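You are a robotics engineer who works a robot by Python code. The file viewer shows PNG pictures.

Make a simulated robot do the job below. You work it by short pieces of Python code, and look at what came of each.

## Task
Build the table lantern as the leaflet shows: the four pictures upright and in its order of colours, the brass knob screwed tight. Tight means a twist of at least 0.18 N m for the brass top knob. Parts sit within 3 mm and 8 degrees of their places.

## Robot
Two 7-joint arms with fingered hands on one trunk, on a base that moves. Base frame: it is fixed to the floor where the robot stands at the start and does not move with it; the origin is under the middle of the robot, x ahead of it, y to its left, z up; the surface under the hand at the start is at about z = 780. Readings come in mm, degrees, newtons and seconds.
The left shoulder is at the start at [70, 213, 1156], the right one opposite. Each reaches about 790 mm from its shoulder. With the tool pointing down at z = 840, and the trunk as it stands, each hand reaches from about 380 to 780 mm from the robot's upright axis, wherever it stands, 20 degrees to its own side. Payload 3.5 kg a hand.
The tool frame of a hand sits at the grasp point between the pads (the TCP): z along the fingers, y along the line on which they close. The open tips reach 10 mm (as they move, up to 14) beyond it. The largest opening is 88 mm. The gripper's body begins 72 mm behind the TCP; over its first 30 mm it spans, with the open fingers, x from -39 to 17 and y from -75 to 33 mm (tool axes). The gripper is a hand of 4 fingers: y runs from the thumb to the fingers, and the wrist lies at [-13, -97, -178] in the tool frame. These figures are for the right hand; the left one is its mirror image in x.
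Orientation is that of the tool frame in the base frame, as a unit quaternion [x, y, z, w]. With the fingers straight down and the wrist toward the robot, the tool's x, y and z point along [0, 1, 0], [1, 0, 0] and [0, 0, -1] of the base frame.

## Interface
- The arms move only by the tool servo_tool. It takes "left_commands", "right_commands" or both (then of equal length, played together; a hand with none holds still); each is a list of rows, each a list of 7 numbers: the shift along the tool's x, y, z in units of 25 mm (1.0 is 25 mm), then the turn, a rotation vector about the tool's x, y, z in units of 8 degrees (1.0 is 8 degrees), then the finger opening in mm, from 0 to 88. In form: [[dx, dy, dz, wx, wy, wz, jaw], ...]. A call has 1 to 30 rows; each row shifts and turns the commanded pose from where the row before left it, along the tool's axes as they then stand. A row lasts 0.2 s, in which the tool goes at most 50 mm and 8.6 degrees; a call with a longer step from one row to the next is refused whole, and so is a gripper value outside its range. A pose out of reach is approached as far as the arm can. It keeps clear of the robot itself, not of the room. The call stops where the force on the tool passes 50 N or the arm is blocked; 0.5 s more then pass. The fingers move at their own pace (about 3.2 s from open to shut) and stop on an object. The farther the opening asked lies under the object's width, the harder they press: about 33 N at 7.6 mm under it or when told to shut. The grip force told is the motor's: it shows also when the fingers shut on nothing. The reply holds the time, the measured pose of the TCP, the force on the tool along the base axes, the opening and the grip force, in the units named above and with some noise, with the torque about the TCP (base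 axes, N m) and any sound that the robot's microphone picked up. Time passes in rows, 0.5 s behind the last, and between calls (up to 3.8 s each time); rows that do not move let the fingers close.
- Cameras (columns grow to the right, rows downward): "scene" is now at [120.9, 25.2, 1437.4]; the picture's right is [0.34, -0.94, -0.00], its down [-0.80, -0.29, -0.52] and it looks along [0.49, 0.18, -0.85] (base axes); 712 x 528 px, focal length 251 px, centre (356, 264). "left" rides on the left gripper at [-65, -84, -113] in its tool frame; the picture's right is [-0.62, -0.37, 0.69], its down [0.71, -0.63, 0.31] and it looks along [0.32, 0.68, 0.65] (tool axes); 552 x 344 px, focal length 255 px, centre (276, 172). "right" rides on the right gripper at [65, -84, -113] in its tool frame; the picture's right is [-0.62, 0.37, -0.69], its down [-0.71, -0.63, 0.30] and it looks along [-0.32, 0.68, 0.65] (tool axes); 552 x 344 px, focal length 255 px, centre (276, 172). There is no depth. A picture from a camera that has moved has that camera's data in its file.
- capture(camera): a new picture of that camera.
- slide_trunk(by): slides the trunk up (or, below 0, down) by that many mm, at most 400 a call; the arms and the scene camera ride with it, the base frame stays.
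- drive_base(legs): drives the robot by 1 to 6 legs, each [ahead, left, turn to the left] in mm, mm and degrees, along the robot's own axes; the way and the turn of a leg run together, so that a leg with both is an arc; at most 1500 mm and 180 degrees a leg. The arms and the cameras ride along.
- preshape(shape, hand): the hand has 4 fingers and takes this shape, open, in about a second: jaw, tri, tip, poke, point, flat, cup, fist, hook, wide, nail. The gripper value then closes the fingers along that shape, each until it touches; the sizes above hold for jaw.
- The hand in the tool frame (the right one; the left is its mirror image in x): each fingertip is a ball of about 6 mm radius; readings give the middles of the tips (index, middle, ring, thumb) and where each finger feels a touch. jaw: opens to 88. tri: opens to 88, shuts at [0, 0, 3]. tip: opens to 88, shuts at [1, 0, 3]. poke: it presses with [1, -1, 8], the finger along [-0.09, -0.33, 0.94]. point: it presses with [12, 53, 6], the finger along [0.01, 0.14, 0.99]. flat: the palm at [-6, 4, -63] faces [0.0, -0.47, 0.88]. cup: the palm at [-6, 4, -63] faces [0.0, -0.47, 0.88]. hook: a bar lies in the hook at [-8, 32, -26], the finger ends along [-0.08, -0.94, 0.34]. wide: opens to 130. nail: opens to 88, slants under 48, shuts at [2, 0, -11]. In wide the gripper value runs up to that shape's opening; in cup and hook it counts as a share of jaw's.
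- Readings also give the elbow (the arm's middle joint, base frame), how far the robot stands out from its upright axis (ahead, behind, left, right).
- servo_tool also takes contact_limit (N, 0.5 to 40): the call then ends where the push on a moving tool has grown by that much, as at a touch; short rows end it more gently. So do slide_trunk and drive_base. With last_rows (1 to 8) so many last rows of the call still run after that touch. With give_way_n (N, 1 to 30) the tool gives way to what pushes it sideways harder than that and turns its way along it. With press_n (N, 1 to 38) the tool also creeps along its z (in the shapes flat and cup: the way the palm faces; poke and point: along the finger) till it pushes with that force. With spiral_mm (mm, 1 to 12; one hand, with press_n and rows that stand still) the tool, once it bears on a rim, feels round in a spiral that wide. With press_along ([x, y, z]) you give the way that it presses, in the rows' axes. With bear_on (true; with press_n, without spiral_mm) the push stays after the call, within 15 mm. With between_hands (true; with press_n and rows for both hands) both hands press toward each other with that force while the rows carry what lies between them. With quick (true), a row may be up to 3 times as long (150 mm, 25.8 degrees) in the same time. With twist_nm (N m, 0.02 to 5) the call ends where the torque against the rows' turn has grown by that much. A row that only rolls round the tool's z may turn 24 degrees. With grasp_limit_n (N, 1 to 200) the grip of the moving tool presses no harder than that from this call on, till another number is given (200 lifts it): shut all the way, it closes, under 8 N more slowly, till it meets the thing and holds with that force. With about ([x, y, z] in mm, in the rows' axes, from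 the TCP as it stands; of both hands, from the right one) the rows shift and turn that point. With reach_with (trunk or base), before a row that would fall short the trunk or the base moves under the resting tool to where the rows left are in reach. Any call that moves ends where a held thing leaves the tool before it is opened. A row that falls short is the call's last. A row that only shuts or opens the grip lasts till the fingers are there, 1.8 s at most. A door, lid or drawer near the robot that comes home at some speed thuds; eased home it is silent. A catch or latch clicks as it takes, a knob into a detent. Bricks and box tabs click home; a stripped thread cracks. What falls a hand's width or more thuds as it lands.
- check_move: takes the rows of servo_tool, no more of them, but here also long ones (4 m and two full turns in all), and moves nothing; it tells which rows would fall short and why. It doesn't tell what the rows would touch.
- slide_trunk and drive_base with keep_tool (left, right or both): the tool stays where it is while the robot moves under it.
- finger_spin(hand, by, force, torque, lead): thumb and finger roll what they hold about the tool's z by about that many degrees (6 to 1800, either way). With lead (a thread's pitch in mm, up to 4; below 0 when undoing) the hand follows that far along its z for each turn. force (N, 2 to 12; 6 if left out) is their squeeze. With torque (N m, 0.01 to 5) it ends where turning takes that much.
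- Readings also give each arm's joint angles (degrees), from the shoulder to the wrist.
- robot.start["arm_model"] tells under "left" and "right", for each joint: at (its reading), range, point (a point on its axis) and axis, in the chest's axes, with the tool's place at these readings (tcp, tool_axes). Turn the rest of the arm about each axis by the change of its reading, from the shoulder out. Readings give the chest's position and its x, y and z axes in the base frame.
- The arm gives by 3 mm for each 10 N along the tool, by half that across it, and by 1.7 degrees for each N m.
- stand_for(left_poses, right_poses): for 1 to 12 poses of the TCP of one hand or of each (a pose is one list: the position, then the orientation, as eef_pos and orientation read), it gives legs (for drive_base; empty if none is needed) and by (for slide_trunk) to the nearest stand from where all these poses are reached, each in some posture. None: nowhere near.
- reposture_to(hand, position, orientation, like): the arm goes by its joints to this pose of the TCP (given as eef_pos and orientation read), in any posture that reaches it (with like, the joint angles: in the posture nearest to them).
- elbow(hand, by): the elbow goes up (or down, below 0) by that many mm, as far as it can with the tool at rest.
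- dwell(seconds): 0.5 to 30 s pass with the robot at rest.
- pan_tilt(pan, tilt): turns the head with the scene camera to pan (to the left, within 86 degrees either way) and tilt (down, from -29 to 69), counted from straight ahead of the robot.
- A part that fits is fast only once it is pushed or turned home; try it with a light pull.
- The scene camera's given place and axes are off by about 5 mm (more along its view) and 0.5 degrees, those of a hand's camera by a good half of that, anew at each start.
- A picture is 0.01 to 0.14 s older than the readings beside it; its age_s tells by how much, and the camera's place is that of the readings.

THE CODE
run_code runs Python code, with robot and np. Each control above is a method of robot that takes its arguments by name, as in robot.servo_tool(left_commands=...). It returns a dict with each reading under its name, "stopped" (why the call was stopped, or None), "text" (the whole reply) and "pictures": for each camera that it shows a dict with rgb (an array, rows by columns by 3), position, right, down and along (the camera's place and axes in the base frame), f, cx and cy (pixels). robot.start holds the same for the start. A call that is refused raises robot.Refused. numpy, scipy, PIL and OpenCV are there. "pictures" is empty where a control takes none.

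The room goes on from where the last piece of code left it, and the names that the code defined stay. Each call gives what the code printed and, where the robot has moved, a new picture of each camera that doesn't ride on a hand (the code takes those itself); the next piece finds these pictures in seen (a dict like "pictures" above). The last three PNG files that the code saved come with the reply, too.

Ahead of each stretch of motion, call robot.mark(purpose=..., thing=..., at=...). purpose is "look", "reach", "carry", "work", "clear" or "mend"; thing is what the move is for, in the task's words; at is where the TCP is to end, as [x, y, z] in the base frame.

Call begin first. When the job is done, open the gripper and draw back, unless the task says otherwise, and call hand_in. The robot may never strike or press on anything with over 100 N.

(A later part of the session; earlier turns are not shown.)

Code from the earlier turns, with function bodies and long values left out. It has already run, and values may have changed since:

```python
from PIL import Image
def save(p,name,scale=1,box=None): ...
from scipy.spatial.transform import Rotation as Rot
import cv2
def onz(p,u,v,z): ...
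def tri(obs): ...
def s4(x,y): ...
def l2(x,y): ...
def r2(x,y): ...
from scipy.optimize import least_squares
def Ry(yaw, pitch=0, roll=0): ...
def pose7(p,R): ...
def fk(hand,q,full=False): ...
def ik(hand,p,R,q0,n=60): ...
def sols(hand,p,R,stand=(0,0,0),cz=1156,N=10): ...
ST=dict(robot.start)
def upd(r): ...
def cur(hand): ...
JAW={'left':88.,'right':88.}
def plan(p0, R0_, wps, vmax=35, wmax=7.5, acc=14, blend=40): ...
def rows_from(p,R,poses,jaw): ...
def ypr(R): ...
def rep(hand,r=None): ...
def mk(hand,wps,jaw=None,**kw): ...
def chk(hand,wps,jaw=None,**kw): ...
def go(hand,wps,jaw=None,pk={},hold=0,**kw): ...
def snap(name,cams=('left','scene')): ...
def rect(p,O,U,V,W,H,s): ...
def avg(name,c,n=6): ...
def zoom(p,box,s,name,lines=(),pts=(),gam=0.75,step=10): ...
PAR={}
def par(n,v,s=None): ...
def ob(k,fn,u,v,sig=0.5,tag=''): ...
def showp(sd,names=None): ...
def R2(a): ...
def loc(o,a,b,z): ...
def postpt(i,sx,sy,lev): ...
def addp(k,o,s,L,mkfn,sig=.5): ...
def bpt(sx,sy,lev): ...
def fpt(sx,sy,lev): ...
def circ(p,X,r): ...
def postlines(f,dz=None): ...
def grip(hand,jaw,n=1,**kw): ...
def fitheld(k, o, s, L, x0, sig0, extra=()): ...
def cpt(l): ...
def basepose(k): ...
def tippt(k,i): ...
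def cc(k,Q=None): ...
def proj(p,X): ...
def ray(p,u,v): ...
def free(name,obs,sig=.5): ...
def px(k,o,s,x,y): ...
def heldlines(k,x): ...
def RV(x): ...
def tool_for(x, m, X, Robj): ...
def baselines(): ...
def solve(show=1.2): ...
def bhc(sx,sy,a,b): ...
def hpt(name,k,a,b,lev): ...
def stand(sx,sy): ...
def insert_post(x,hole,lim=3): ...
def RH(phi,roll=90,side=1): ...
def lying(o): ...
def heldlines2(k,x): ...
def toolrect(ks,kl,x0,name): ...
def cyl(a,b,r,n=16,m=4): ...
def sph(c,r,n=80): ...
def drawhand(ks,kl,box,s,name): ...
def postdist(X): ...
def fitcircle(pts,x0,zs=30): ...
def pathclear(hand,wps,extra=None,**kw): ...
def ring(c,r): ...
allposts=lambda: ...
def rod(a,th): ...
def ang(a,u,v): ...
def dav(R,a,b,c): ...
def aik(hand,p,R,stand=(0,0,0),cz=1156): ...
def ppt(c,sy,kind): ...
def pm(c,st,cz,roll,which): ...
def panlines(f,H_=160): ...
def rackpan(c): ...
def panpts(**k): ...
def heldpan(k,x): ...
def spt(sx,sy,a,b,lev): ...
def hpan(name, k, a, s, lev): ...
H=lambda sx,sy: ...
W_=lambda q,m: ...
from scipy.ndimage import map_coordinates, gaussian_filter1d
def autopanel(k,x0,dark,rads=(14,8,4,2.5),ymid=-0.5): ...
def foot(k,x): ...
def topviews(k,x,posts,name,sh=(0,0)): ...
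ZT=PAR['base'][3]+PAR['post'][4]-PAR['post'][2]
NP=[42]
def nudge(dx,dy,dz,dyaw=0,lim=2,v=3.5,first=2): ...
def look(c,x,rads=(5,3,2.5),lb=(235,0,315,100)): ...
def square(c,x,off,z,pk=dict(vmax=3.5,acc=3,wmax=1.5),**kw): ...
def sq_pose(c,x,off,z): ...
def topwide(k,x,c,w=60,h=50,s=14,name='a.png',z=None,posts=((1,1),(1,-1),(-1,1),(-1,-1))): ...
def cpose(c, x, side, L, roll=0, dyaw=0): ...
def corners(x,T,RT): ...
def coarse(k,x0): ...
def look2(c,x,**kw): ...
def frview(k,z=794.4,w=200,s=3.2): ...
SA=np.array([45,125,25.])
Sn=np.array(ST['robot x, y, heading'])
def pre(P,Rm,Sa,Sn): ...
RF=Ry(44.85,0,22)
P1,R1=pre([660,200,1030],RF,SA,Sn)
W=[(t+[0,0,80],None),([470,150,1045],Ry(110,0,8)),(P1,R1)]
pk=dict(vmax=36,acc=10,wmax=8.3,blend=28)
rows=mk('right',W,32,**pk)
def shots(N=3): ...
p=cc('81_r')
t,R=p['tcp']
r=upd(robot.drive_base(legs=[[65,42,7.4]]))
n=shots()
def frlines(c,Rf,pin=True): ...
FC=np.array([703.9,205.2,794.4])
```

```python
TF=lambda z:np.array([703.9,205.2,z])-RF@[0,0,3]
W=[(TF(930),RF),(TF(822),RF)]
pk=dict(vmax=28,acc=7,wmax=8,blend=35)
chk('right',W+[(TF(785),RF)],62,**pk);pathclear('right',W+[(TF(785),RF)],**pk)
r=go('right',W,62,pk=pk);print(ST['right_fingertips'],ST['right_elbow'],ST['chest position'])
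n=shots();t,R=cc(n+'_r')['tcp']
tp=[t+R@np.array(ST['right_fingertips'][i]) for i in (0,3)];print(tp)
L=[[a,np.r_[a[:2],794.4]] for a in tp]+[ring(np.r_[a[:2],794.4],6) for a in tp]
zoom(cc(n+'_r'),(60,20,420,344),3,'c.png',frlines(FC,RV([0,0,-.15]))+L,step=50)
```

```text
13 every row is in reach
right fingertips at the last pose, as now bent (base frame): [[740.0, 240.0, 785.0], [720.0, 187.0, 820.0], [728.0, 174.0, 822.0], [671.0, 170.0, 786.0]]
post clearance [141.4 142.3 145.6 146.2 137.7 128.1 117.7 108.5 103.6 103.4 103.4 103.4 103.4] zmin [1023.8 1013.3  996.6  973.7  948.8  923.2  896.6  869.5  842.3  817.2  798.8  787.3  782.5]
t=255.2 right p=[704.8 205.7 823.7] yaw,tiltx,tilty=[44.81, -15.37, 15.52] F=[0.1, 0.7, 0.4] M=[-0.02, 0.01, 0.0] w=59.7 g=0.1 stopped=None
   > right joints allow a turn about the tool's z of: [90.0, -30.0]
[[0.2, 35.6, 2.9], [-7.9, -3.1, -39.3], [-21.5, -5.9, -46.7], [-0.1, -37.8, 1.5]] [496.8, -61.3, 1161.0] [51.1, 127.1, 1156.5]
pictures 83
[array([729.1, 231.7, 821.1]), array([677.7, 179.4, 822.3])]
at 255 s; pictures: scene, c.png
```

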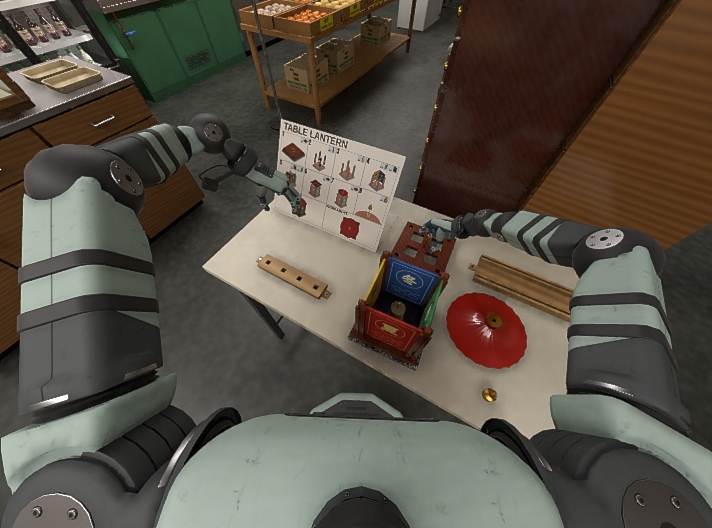

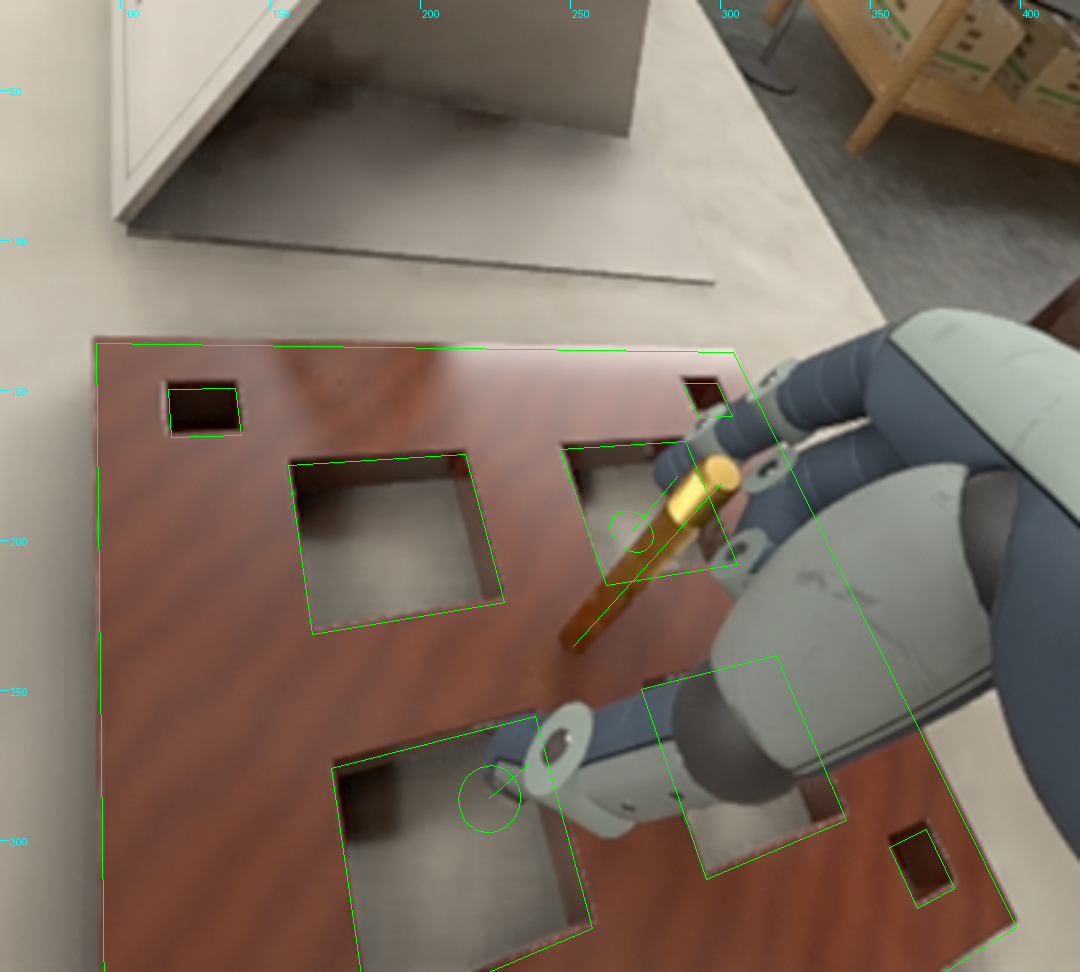

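```python
t,R=cur('right')
r=go('right',[(t+[0.3,0.3,-33],None)],pk=dict(vmax=5,acc=4),contact_limit=2.5);print(ST['right_fingertips'])
n=shots();t,R=cc(n+'_r')['tcp']
tp=[t+R@np.array(ST['right_fingertips'][i]) for i in (0,3)];print(tp)
L=[[a,np.r_[a[:2],794.4]] for a in tp]+[ring(np.r_[a[:2],794.4],6) for a in tp]
zoom(cc(n+'_r'),(80,40,460,344),3,'c.png',frlines(FC,RV([0,0,-.15]))+L,step=50)
```

```text
t=257.3 right p=[705.8 204.5 791.3] yaw,tiltx,tilty=[44.74, -15.44, 15.32] F=[-0.2, -0.7, -0.7] M=[0.01, 0.0, 0.01] w=59.7 g=0.0 stopped=None
   > right joints allow a turn about the tool's z of: [80.0, -30.0]
[[0.2, 35.6, 2.9], [-7.9, -3.1, -39.3], [-21.5, -5.9, -46.7], [-0.1, -37.8, 1.5]]
pictures 84
[array([730.2, 230.5, 788.6]), array([678.6, 178.2, 790. ])]
at 257 s; pictures: scene, c.png
```

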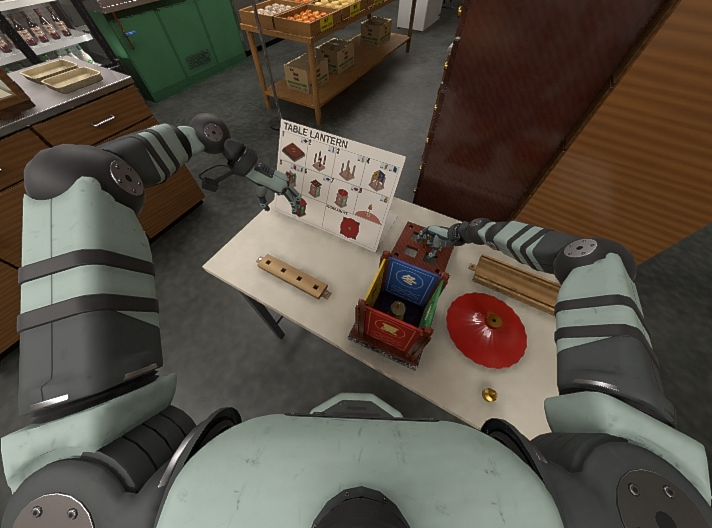

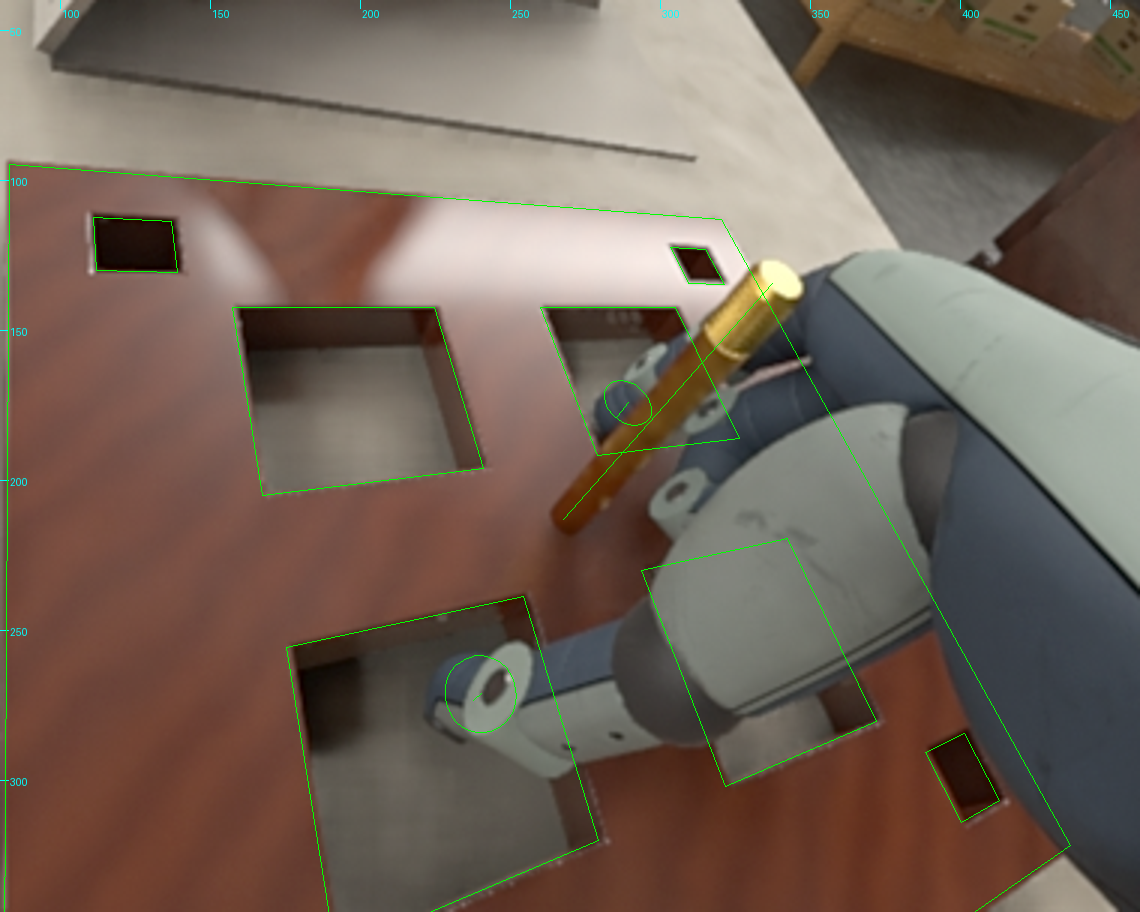

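```python
t,R=cur('right')
r=go('right',[(t+[-0.3,0.6,-1.0],None)],0,pk=dict(vmax=3,acc=3),hold=6,grasp_limit_n=12);print(ST['right_fingertips'])
n=shots();t,R=cc(n+'_r')['tcp']
tp=[t+R@np.array(ST['right_fingertips'][i]) for i in (0,3)];print(tp)
zoom(cc(n+'_r'),(80,40,460,344),3,'c.png',frlines(FC,RV([0,0,-.15])),step=50)
```

```text
t=259.2 right p=[704.6 205.3 789.8] yaw,tiltx,tilty=[44.76, -15.49, 15.21] F=[-0.3, -1.7, 1.2] M=[0.02, -0.02, 0.02] w=36.9 g=8.6 stopped=None
   > left_mean force: [0.07, -0.17, -0.22]
   > right_mean force: [-0.12, -0.46, 0.87]
   > right_touch: [[0.8, 19.5, 3.9], -, -, [-1.3, -24.7, 2.3]]
   > right joints allow a turn about the tool's z of: [80.0, -30.0]
[[0.4, 21.9, 2.9], [-7.7, -3.4, -45.2], [-22.0, -6.3, -50.0], [-0.9, -27.3, 1.2]]
pictures 85
[array([719.1, 221.8, 787.2]), array([685.5, 185.8, 788.5])]
at 259 s; pictures: scene, c.png
```

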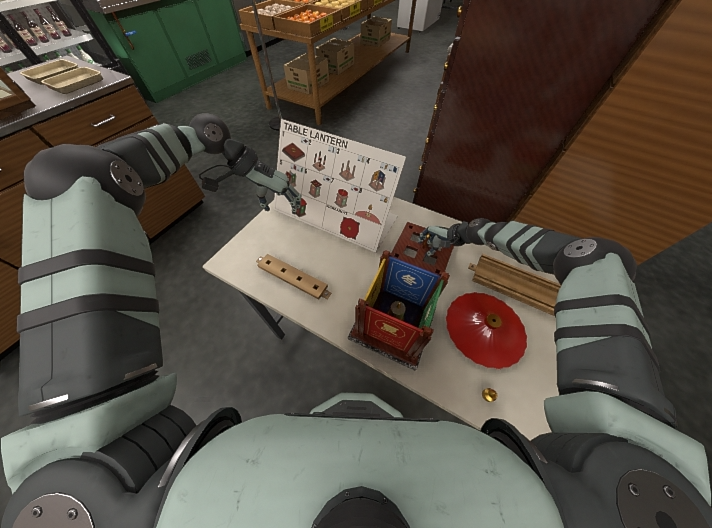

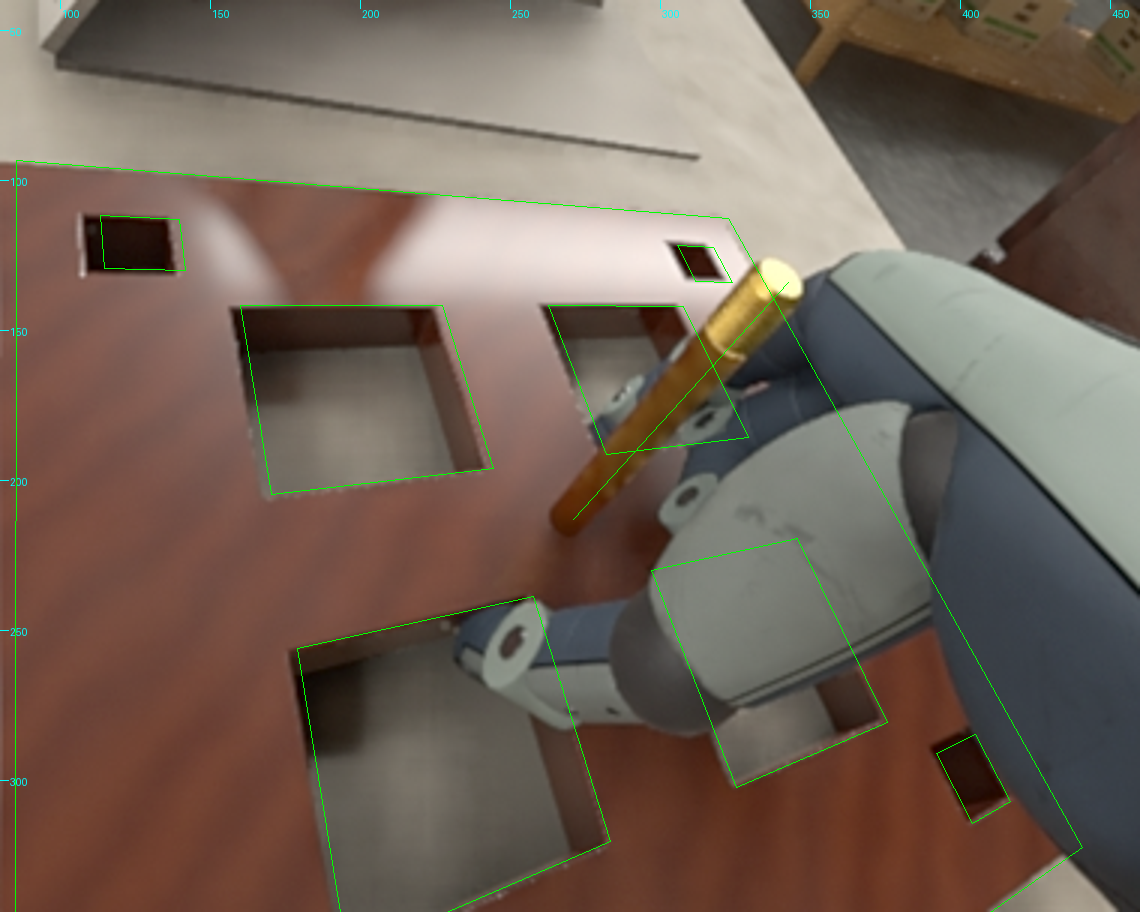

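```python
HANDM=np.array([(228,250),(250,236),(283,238),(292,205),(262,222),(260,208),(276,176),(300,150),(335,122),(380,118),(552,170),(552,344),(380,344),(365,270),(310,290),(262,286),(232,268)],np.float32)
def frpts():
    M=[];D=[]
    for l in frlines([0,0,0],np.eye(3),False):
        for a,b in zip(l[:-1],l[1:]):
            L=np.linalg.norm(b-a);m=max(3,int(L/5))
            for s in (np.arange(m)+1)/(m+1): M.append(a+(b-a)*s);D.append((b-a)/L)
    return np.array(M),np.array(D)
FM,FD=frpts()
def edgefit(p,c0,R0_,rads=(6,3,2),mask=None,M=None,D=None,sig=(20,20,20,20,20,20),thr=4):
    M=FM if M is None else M;D=FD if D is None else D
    G=p['rgb'].astype(float);y=np.zeros(6);h,w=G.shape[:2]
    Wd=lambda y,m:c0+y[:3]+m@(RV(y[3:])@R0_).T
    for rad in rads:
        uv=proj(p,Wd(y,M));dv=proj(p,Wd(y,M+D))-uv;nn=np.c_[-dv[:,1],dv[:,0]];nn/=np.linalg.norm(nn,axis=1)[:,None]
        s=np.arange(-rad-1.5,rad+1.51,.1);Q=uv[:,None]+s[None,:,None]*nn[:,None]
        pr=np.stack([map_coordinates(G[...,i],[Q[...,1]-.5,Q[...,0]-.5],order=1,mode='nearest') for i in range(3)],-1)
        g=np.linalg.norm(gaussian_filter1d(pr,6,axis=1,order=1),axis=2)[:,15:-15]*10
        j=(g*np.exp(-.5*(s[15:-15]/(1.5*rad))**2)).argmax(1);q=Q[np.arange(len(M)),j+15]
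        ok=(g.max(1)>thr)&(j>0)&(j<g.shape[1]-1)&(uv>3).all(1)&(uv[:,0]<w-3)&(uv[:,1]<h-3)&((Wd(y,M)-p['position'])@p['along']>20)
        if mask is not None: ok&=np.array([cv2.pointPolygonTest(mask,(float(a),float(b)),False)<0 for a,b in q])
        f=lambda y:np.r_[((proj(p,Wd(y,M[ok]))-q[ok])*nn[ok]).sum(1)/.4,y/np.array(sig)]
        rr=least_squares(f,y,loss='cauchy',f_scale=max(1,rad/2));y=rr.x
    c=c0+y[:3];Rf=RV(y[3:])@R0_
    print('fit',np.round(c,1),'rot',np.round(np.degrees(Rot.from_matrix(Rf).as_rotvec()),2).tolist(),'n',ok.sum(),'med',np.median(np.abs(rr.fun[:-6])*.4).round(2))
    return c,Rf
def frlook(k,held,rads=(8,4,2)):
    p=cc(k);t,R=p['tcp'];c,Rf=edgefit(p,t+R@held[0],R@held[1],rads,HANDM)
    h=(R.T@(c-t),R.T@Rf);print('  in hand',np.round(h[0],2).tolist(),'turned',np.round(np.degrees(Rot.from_matrix(HELD0[1].T@h[1]).as_rotvec()),2).tolist())
    zoom(p,(0,0,552,344),2,'c.png',frlines(c,Rf),step=50);return h,c,Rf
for k in ('81_r','82_r','83_r','84_r','85_r'): c,Rf=edgefit(cc(k),FC,RV([0,0,-.15]),mask=HANDM)
t,R=cc('85_r')['tcp'];HELD0=(R.T@(c-t),R.T@Rf);print(HELD0[0])
robot.mark(purpose='carry',thing='top frame',at=[424,198,985])
t,R=cur('right')
r=go('right',[(t+[0,0,22],None)],pk=dict(vmax=7,acc=3));print(ST['right_fingertips'])
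n=shots();held,c,Rf=frlook(n+'_r',HELD0,(12,8,4,2))
```

```text
fit [699.  198.3 804.1] rot [-0.18, 0.66, 0.17] n 278 med 0.28
fit [702.5 203.5 796.8] rot [0.26, -0.03, 0.08] n 208 med 0.11
fit [704.  206.3 795.3] rot [0.27, 0.29, 0.09] n 167 med 0.22
fit [704.3 204.9 795.5] rot [-0.22, 0.41, -0.14] n 161 med 0.28
fit [702.4 205.3 794.6] rot [-0.27, 0.32, 0.37] n 157 med 0.27
[ 3.3 -1.6 -3.9]
t=260.8 right p=[706.4 204.8 811.2] yaw,tiltx,tilty=[44.74, -15.44, 15.32] F=[-0.2, 0.5, -2.0] M=[0.0, -0.01, 0.04] w=34.9 g=12.3 stopped=None
   > right_touch: [[-1.0, 18.9, 2.0], -, -, [0.9, -25.3, 2.0]]
   > right joints allow a turn about the tool's z of: [80.0, -30.0]
[[-1.4, 21.8, 2.4], [-7.1, -1.5, -48.6], [-21.0, -3.8, -54.8], [1.5, -26.5, 2.0]]
pictures 86
fit [704.9 204.9 815.6] rot [-0.11, 2.25, -1.25] n 157 med 0.34
  in hand [2.7, -1.03, -3.7] turned [0.05, 1.97, -1.62]
at 261 s; pictures: scene, c.png
```

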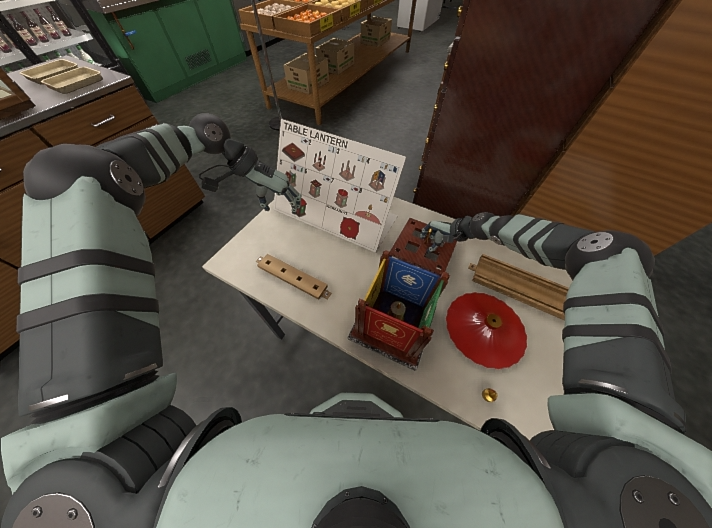

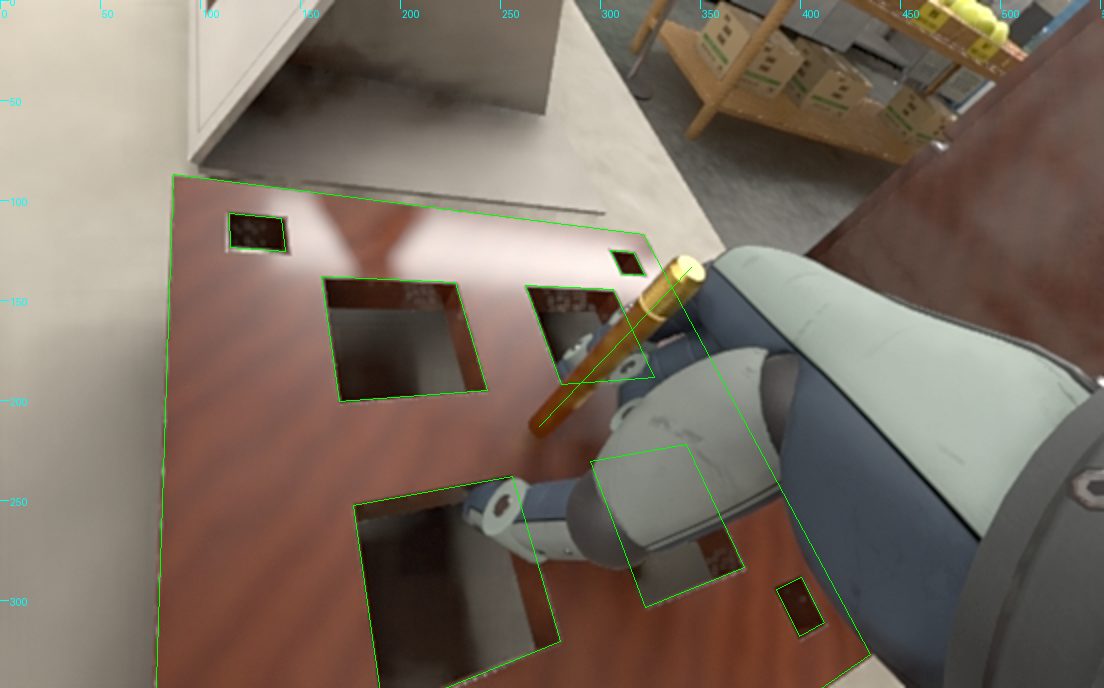

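```python
Sn=np.array(ST['robot x, y, heading'])
for S in [(-56,124,24.6),(-40,124,22),(-30,150,20),(-20,180,17),(-10,200,15),(0,220,12),(-30,200,15)]:
    o=[]
    for nm,p_,R_ in [('fplace',[424,198,985],Ry(47,0,22)),('rpick',[525,-33,832],Ry(70)),('rhigh',[424,198,1120],Ry(90)),('rplace',[424,198,1040],Ry(90)),('kpick60',[362,-70,792],Ry(60)),('kpick90',[362,-70,792],Ry(90)),('kmid',[400,-30,1000],Ry(90)),('kplace',[424,198,1075],Ry(90)),('kplace30',[424,198,1075],Ry(30))]:
        o.append((nm,round(aik('right',p_,R_,S)[0])))
    p=dict(cc('86_l'));Rz=RV([0,0,S[2]-Sn[2]]);mv=lambda X:Rz@(np.array(X)-[Sn[0],Sn[1],0])+[S[0],S[1],0];p['position']=mv(p['position'])
    for k in ('right','down','along'): p[k]=Rz@p[k]
    print(S,o,'\n   hand',mv([660,204,1030]),'left cam',p['position'],[np.round(proj(p,np.r_[H(a,b)[:2],989])).tolist() for a in (1,-1) for b in (1,-1)])
```

```text
(-56, 124, 24.6) [('fplace', 24), ('rpick', 53), ('rhigh', 32), ('rplace', 34), ('kpick60', 19), ('kpick90', 29), ('kmid', 21), ('kplace', 36), ('kplace30', 20)] 
   hand [ 559.9  204.6 1030. ] left cam [ 288.   601.5 1124.2] [[221.0, 50.0], [221.0, 0.0], [293.0, -31.0], [279.0, -77.0]]
(-40, 124, 22) [('fplace', 23), ('rpick', 51), ('rhigh', 33), ('rplace', 32), ('kpick60', 17), ('kpick90', 27), ('kmid', 19), ('kplace', 34), ('kplace30', 20)] 
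   hand [ 578.9  176.6 1030. ] left cam [ 325.3  585.4 1124.2] [[231.0, 50.0], [227.0, 0.0], [311.0, -41.0], [290.0, -83.0]]
(-30, 150, 20) [('fplace', 20), ('rpick', 51), ('rhigh', 33), ('rplace', 29), ('kpick60', 18), ('kpick90', 28), ('kmid', 20), ('kplace', 31), ('kplace30', 16)] 
   hand [ 590.4  180.9 1030. ] left cam [ 351.2  598.4 1124.2] [[238.0, 39.0], [231.0, -7.0], [320.0, -59.0], [294.0, -93.0]]
(-20, 180, 17) [('fplace', 18), ('rpick', 53), ('rhigh', 33), ('rplace', 27), ('kpick60', 21), ('kpick90', 31), ('kmid', 21), ('kplace', 29), ('kplace30', 13)] 
   hand [ 601.1  178.4 1030. ] left cam [ 384.1  607.8 1124.2] [[245.0, 29.0], [234.0, -12.0], [329.0, -76.0], [297.0, -101.0]]
(-10, 200, 15) [('fplace', 17), ('rpick', 53), ('rhigh', 31), ('rplace', 25), ('kpick60', 22), ('kpick90', 32), ('kmid', 22), ('kplace', 27), ('kplace30', 10)] 
   hand [ 610.7  176.8 1030. ] left cam [ 408.8  613.4 1124.2] [[251.0, 20.0], [237.0, -17.0], [337.0, -90.0], [300.0, -108.0]]
(0, 220, 12) [('fplace', 16), ('rpick', 55), ('rhigh', 30), ('rplace', 24), ('kpick60', 24), ('kpick90', 34), ('kmid', 24), ('kplace', 26), ('kplace30', 9)] 
   hand [ 618.6  164.3 1030. ] left cam [ 439.9  610.9 1124.2] [[259.0, 14.0], [240.0, -19.0], [347.0, -103.0], [303.0, -113.0]]
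(-30, 200, 15) [('fplace', 22), ('rpick', 59), ('rhigh', 33), ('rplace', 30), ('kpick60', 26), ('kpick90', 36), ('kmid', 26), ('kplace', 32), ('kplace30', 15)] 
   hand [ 590.7  176.8 1030. ] left cam [ 388.8  613.4 1124.2] [[241.0, 33.0], [229.0, -6.0], [321.0, -71.0], [289.0, -93.0]]
at 261 s; pictures: none, as the robot has not moved
```

```python
def fpose(held,C,yaw):
    R=RV([0,0,yaw])@held[1].T;return np.array(C,float)-R@held[0],R
t,R=cur('right')
W=[fpose(held,[704,204,930],0),fpose(held,[665,201,1034],2)]
pk=dict(vmax=24,acc=5,wmax=5,blend=45)
r=go('right',W,pk=pk);print(ST['right_fingertips'])
n=shots();held,c,Rf=frlook(n+'_r',held,(12,8,4,2))
if np.linalg.norm(held[0]-HELD0[0])<2 and Rf[2,2]>0.997:
    r=upd(robot.drive_base(legs=[[-91,41.6,0]]));rep('right',r);print(ST['robot x, y, heading'])
    n=shots();held,c,Rf=frlook(n+'_r',held,(12,8,4,2))
    zoom(cc(n+'_l'),(150,0,350,160),5,'b.png',allposts(),gam=.7)
    zoom(cc(n+'_s'),(325,185,445,325),7,'a.png',allposts(),gam=.7)
```

```text
t=264.0 right p=[ 668.   201.5 1031.6] yaw,tiltx,tilty=[48.27, -14.1, 14.6] F=[-0.2, 0.1, -2.7] M=[0.02, 0.01, 0.01] w=34.9 g=11.8 stopped=None
   > right_touch: [[-0.4, 18.3, 3.1], -, -, [-0.2, -23.7, 1.3]]
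   > right joints allow a turn about the tool's z of: [100.0, -60.0]
[[-0.3, 22.4, 3.3], [-7.1, -1.5, -48.6], [-21.0, -3.8, -54.8], [-0.1, -26.2, 2.1]]
pictures 87
fit [ 665.8  201.4 1036.7] rot [0.12, -0.19, 3.57] n 159 med 0.36
  in hand [3.31, -1.38, -4.24] turned [0.16, 1.87, -0.28]
t=265.8 right p=[ 567.9  200.6 1029.3] yaw,tiltx,tilty=[48.29, -14.14, 14.49] F=[0.2, -0.6, -2.3] M=[-0.01, 0.0, -0.03] w=34.9 g=11.9 stopped=None
   > right_touch: [[0.4, 18.4, 3.2], -, -, [-0.8, -24.3, 1.4]]
[-56.1, 124.3, 24.6]
pictures 88
fit [ 565.6  200.5 1034.1] rot [0.18, -0.21, 3.19] n 160 med 0.32
  in hand [3.3, -1.45, -3.99] turned [0.29, 1.77, -0.67]
at 266 s; pictures: scene, c.png, b.png, a.png
```

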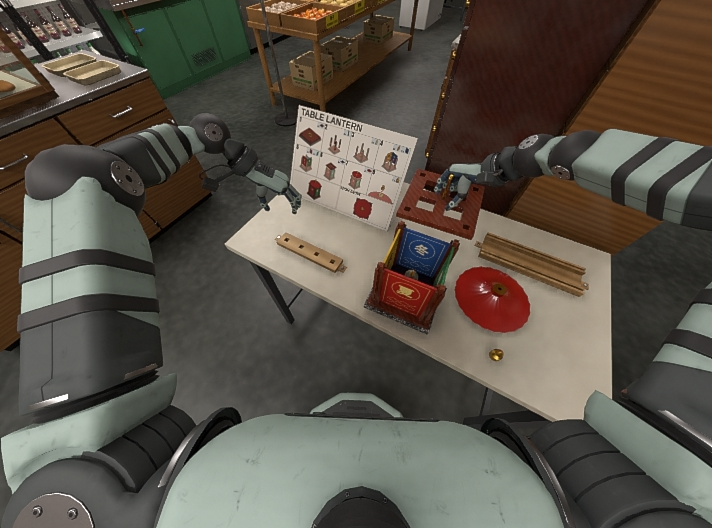

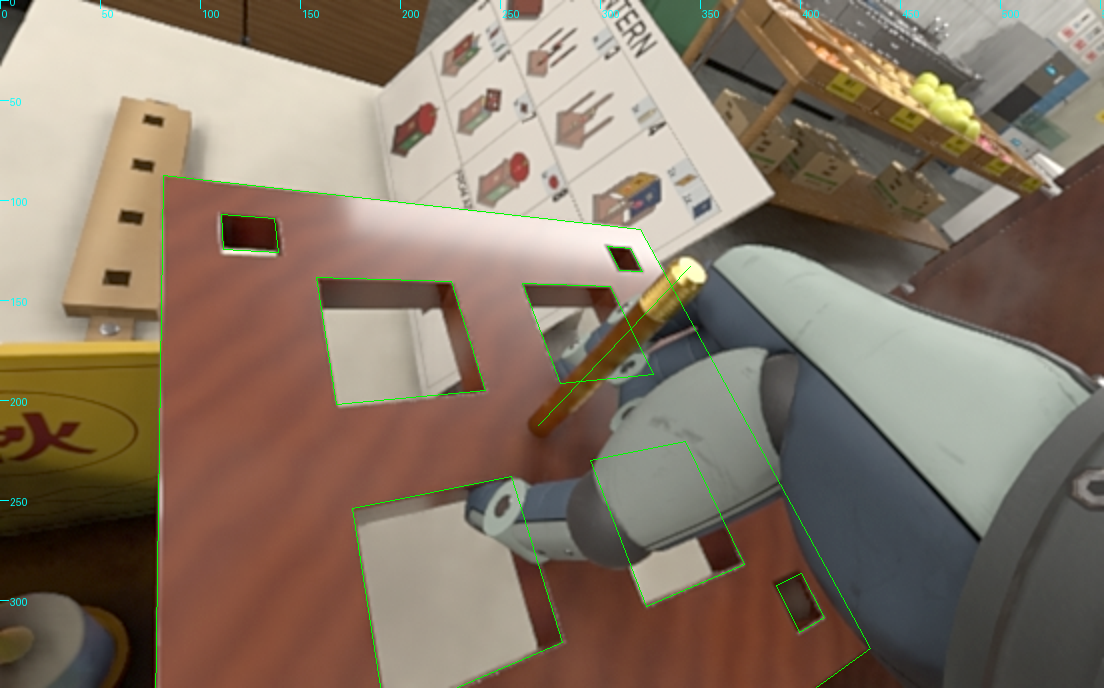

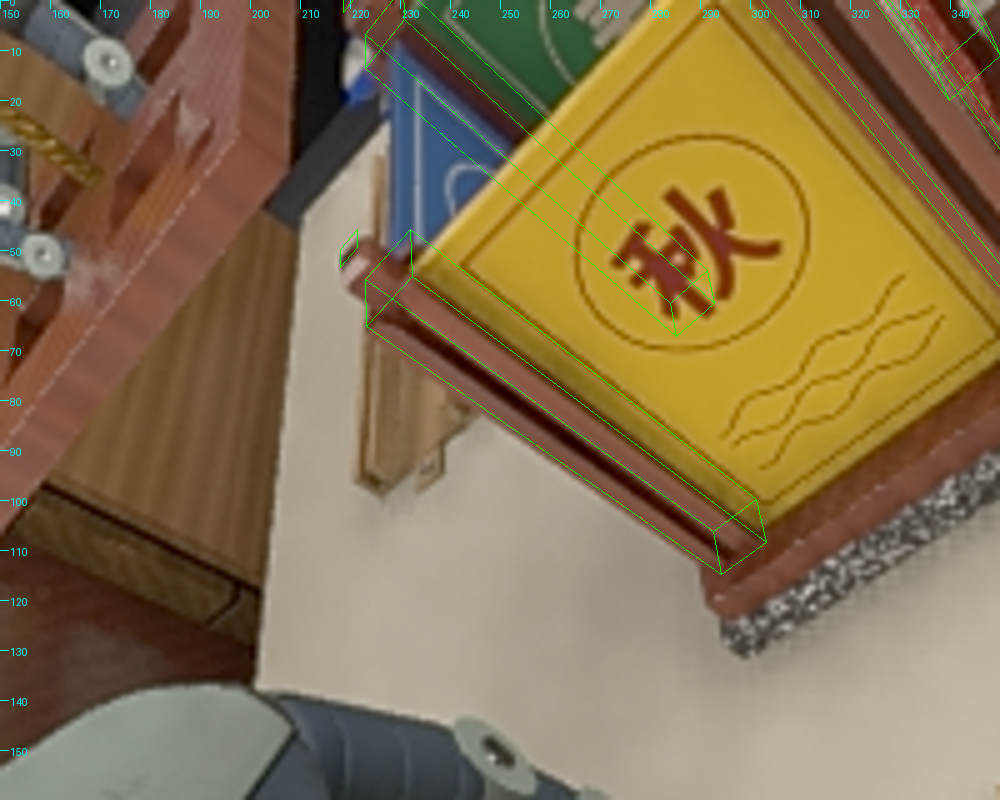

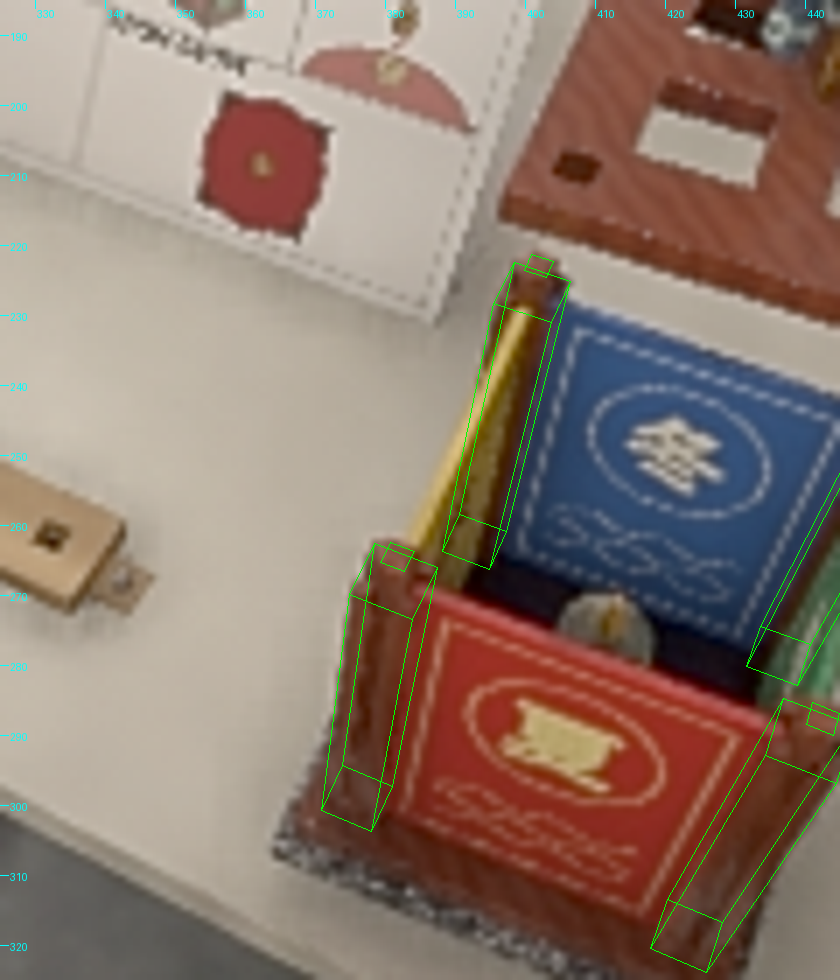

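```python
LC=PAR['base'][:2]+np.array([0,-0.5]);LY=PAR['base'][2]
W=[fpose(held,np.r_[LC+[8,0],1026],LY),fpose(held,np.r_[LC,1009.5],LY)]
pk=dict(vmax=22,acc=4,wmax=5,blend=12)
chk('right',W+[fpose(held,np.r_[LC,985],LY)],0,**pk)
r=go('right',W,pk=pk);print(ST['right_fingertips'])
def frsides(c,Rf,th=14):
    s=87.2;P=np.array([[s,s],[s,-s],[-s,-s],[-s,s],[s,s]])
    return [c+np.c_[P,np.full(5,-th)]@Rf.T]+[c+np.array([[*q,0],[*q,-th]])@Rf.T for q in P[:4]]
def frall(held):
    n=shots(4);held,c,Rf=frlook(n+'_r',held,(10,6,3,2))
    L=frlines(c,Rf)+frsides(c,Rf)+allposts()
    Image.fromarray(np.hstack([np.array(zoom(cc(n+'_l'),(190,0,290,100),8,None,l,gam=.7)) for l in (L,[])])).save('b.png')
    Image.fromarray(np.hstack([np.array(zoom(cc(n+'_s'),(360,200,480,320),7,None,l,gam=.7)) for l in (L,[])])).save('a.png')
    print('holes off',[np.round((c+Rf@[68*a,68*b,-14])-np.r_[H(a,b)[:2],ZT],1).tolist() for a in (1,-1) for b in (1,-1)])
    return held,c,Rf,n
held,c,Rf,n=frall(held)
```

```text
14 every row is in reach
right fingertips at the last pose, as now bent (base frame): [[439.0, 214.0, 979.0], [440.0, 179.0, 1025.0], [450.0, 167.0, 1026.0], [407.0, 179.0, 979.0]]
t=268.9 right p=[ 425.7  197.6 1006.3] yaw,tiltx,tilty=[47.36, -14.26, 14.59] F=[-0.2, -0.3, -2.3] M=[-0.07, 0.0, 0.04] w=34.9 g=12.3 stopped=None
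   > right_touch: [[0.0, 19.0, 2.6], -, -, [0.2, -24.7, 1.4]]
   > right joints allow a turn about the tool's z of: [240.0, -210.0]
[[-0.3, 22.4, 3.3], [-7.1, -1.5, -48.6], [-21.0, -3.8, -54.8], [-0.1, -26.2, 2.1]]
pictures 89
fit [ 424.   197.8 1010.3] rot [0.55, 0.37, 2.43] n 156 med 0.21
  in hand [2.71, -0.95, -3.32] turned [0.85, 1.99, -0.49]
holes off [[-0.5, -0.0, 7.2], [0.4, 0.0, 5.9], [-0.5, -1.0, 8.1], [0.5, -0.9, 6.8]]
at 269 s; pictures: scene, c.png, b.png, a.png
```

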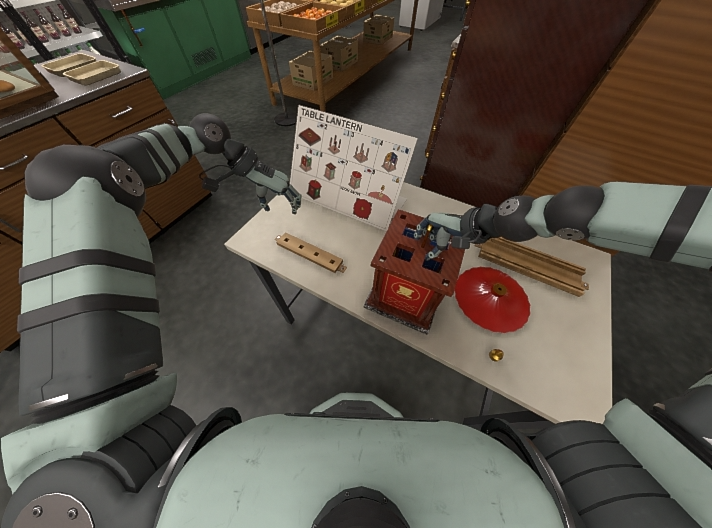

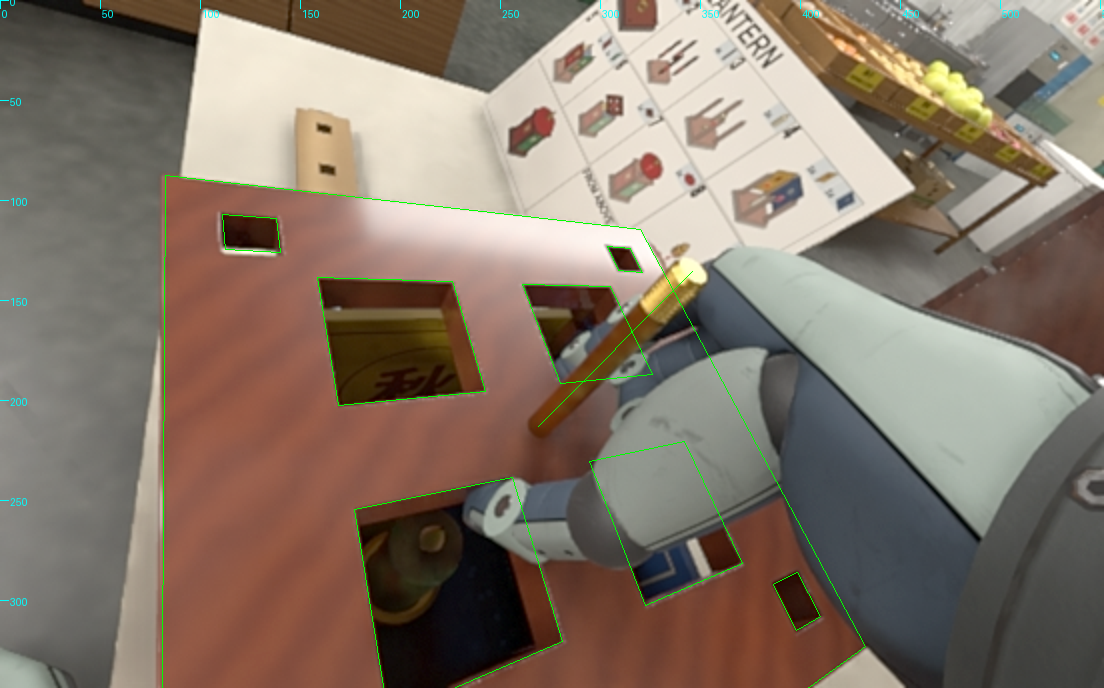

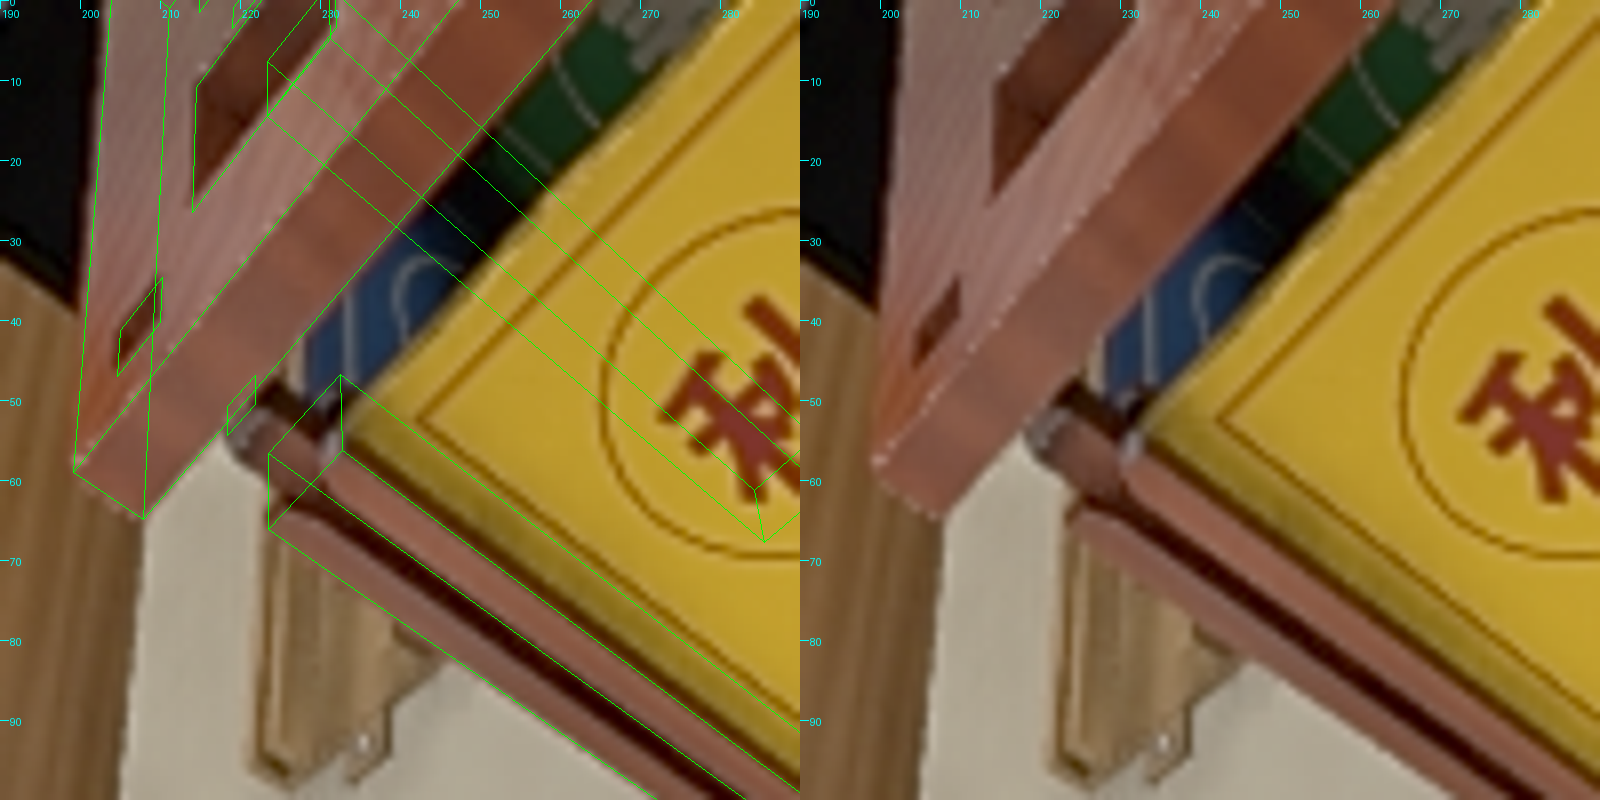

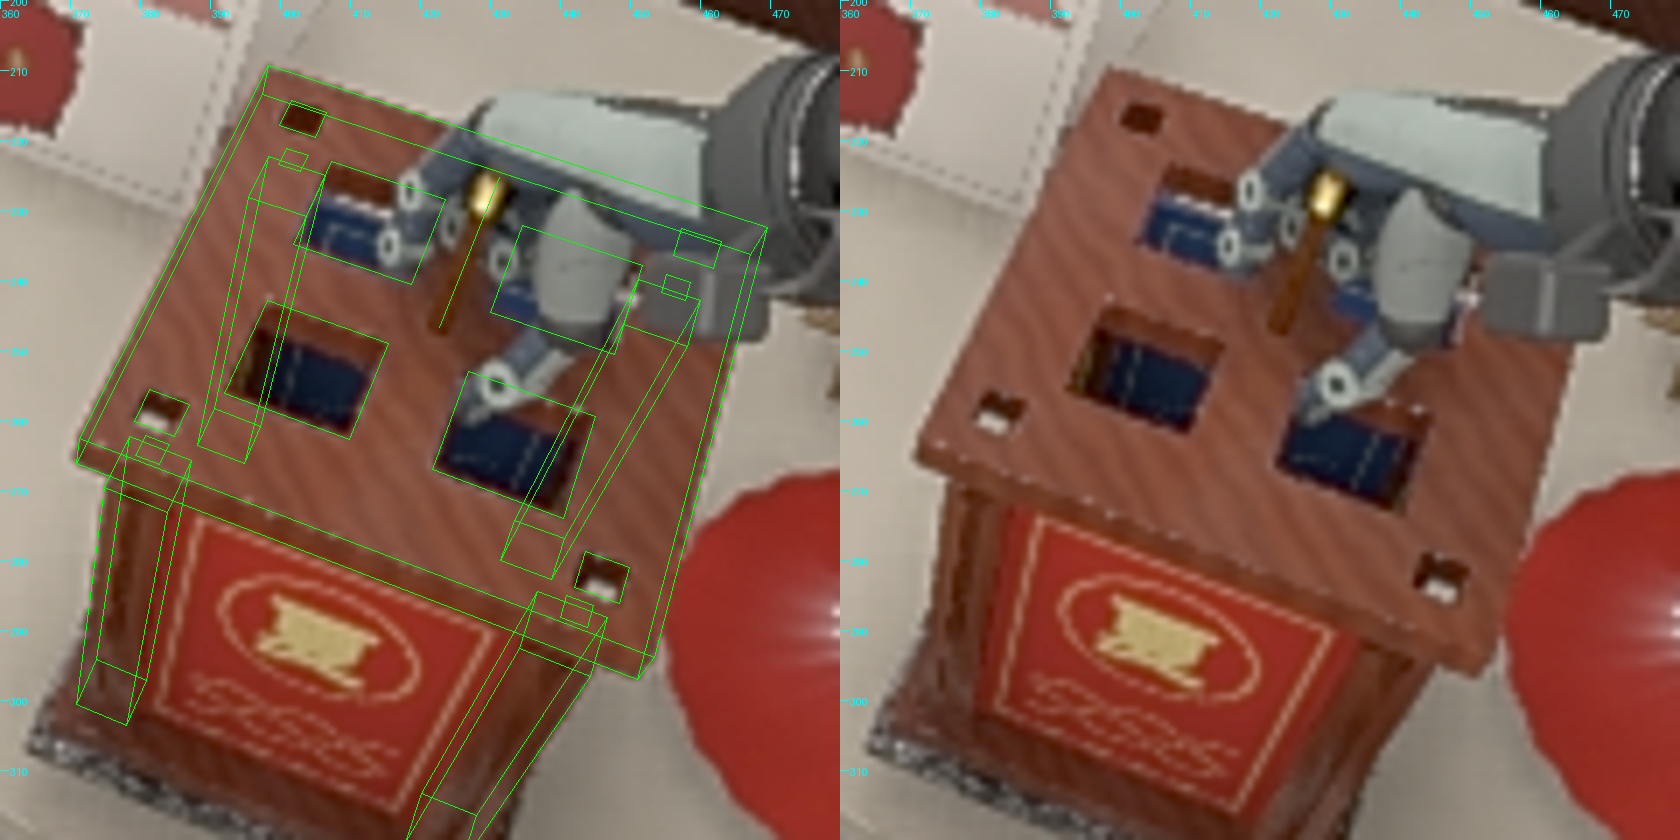

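```python
def fpose2(held,C,yaw,k):
    T,RT=fpose(held,C,yaw);t,R=cc(k)['tcp'];t0,R0_=cur('right');return T+t0-t,R0_@R.T@RT
W=[fpose2(held,np.r_[LC,1007],LY,n+'_r'),fpose2(held,np.r_[LC,996],LY,n+'_r')]
r=go('right',W,pk=dict(vmax=3.5,acc=3,wmax=1,blend=1),contact_limit=2);print(ST['right_fingertips'])
held,c,Rf,n=frall(held)
```

```text
t=270.4 right p=[425.2 197.6 990.2] yaw,tiltx,tilty=[46.76, -13.65, 14.46] F=[-0.1, 0.5, -2.8] M=[-0.01, -0.03, 0.0] w=34.9 g=12.2 stopped=None
   > right_touch: [[1.0, 18.7, 2.0], -, -, [0.2, -23.9, 0.7]]
   > right joints allow a turn about the tool's z of: [240.0, -210.0]
[[-0.3, 22.4, 3.3], [-7.1, -1.5, -48.6], [-21.0, -3.8, -54.8], [-0.1, -26.2, 2.1]]
pictures 90
fit [423.4 197.8 994.2] rot [0.38, -0.09, 1.96] n 155 med 0.24
  in hand [2.72, -0.96, -3.3] turned [0.98, 2.05, -0.41]
holes off [[-0.4, -0.5, -8.6], [-0.5, -0.5, -9.5], [-0.4, -0.4, -8.8], [-0.5, -0.4, -9.7]]
at 270 s; pictures: scene, c.png, b.png, a.png
```

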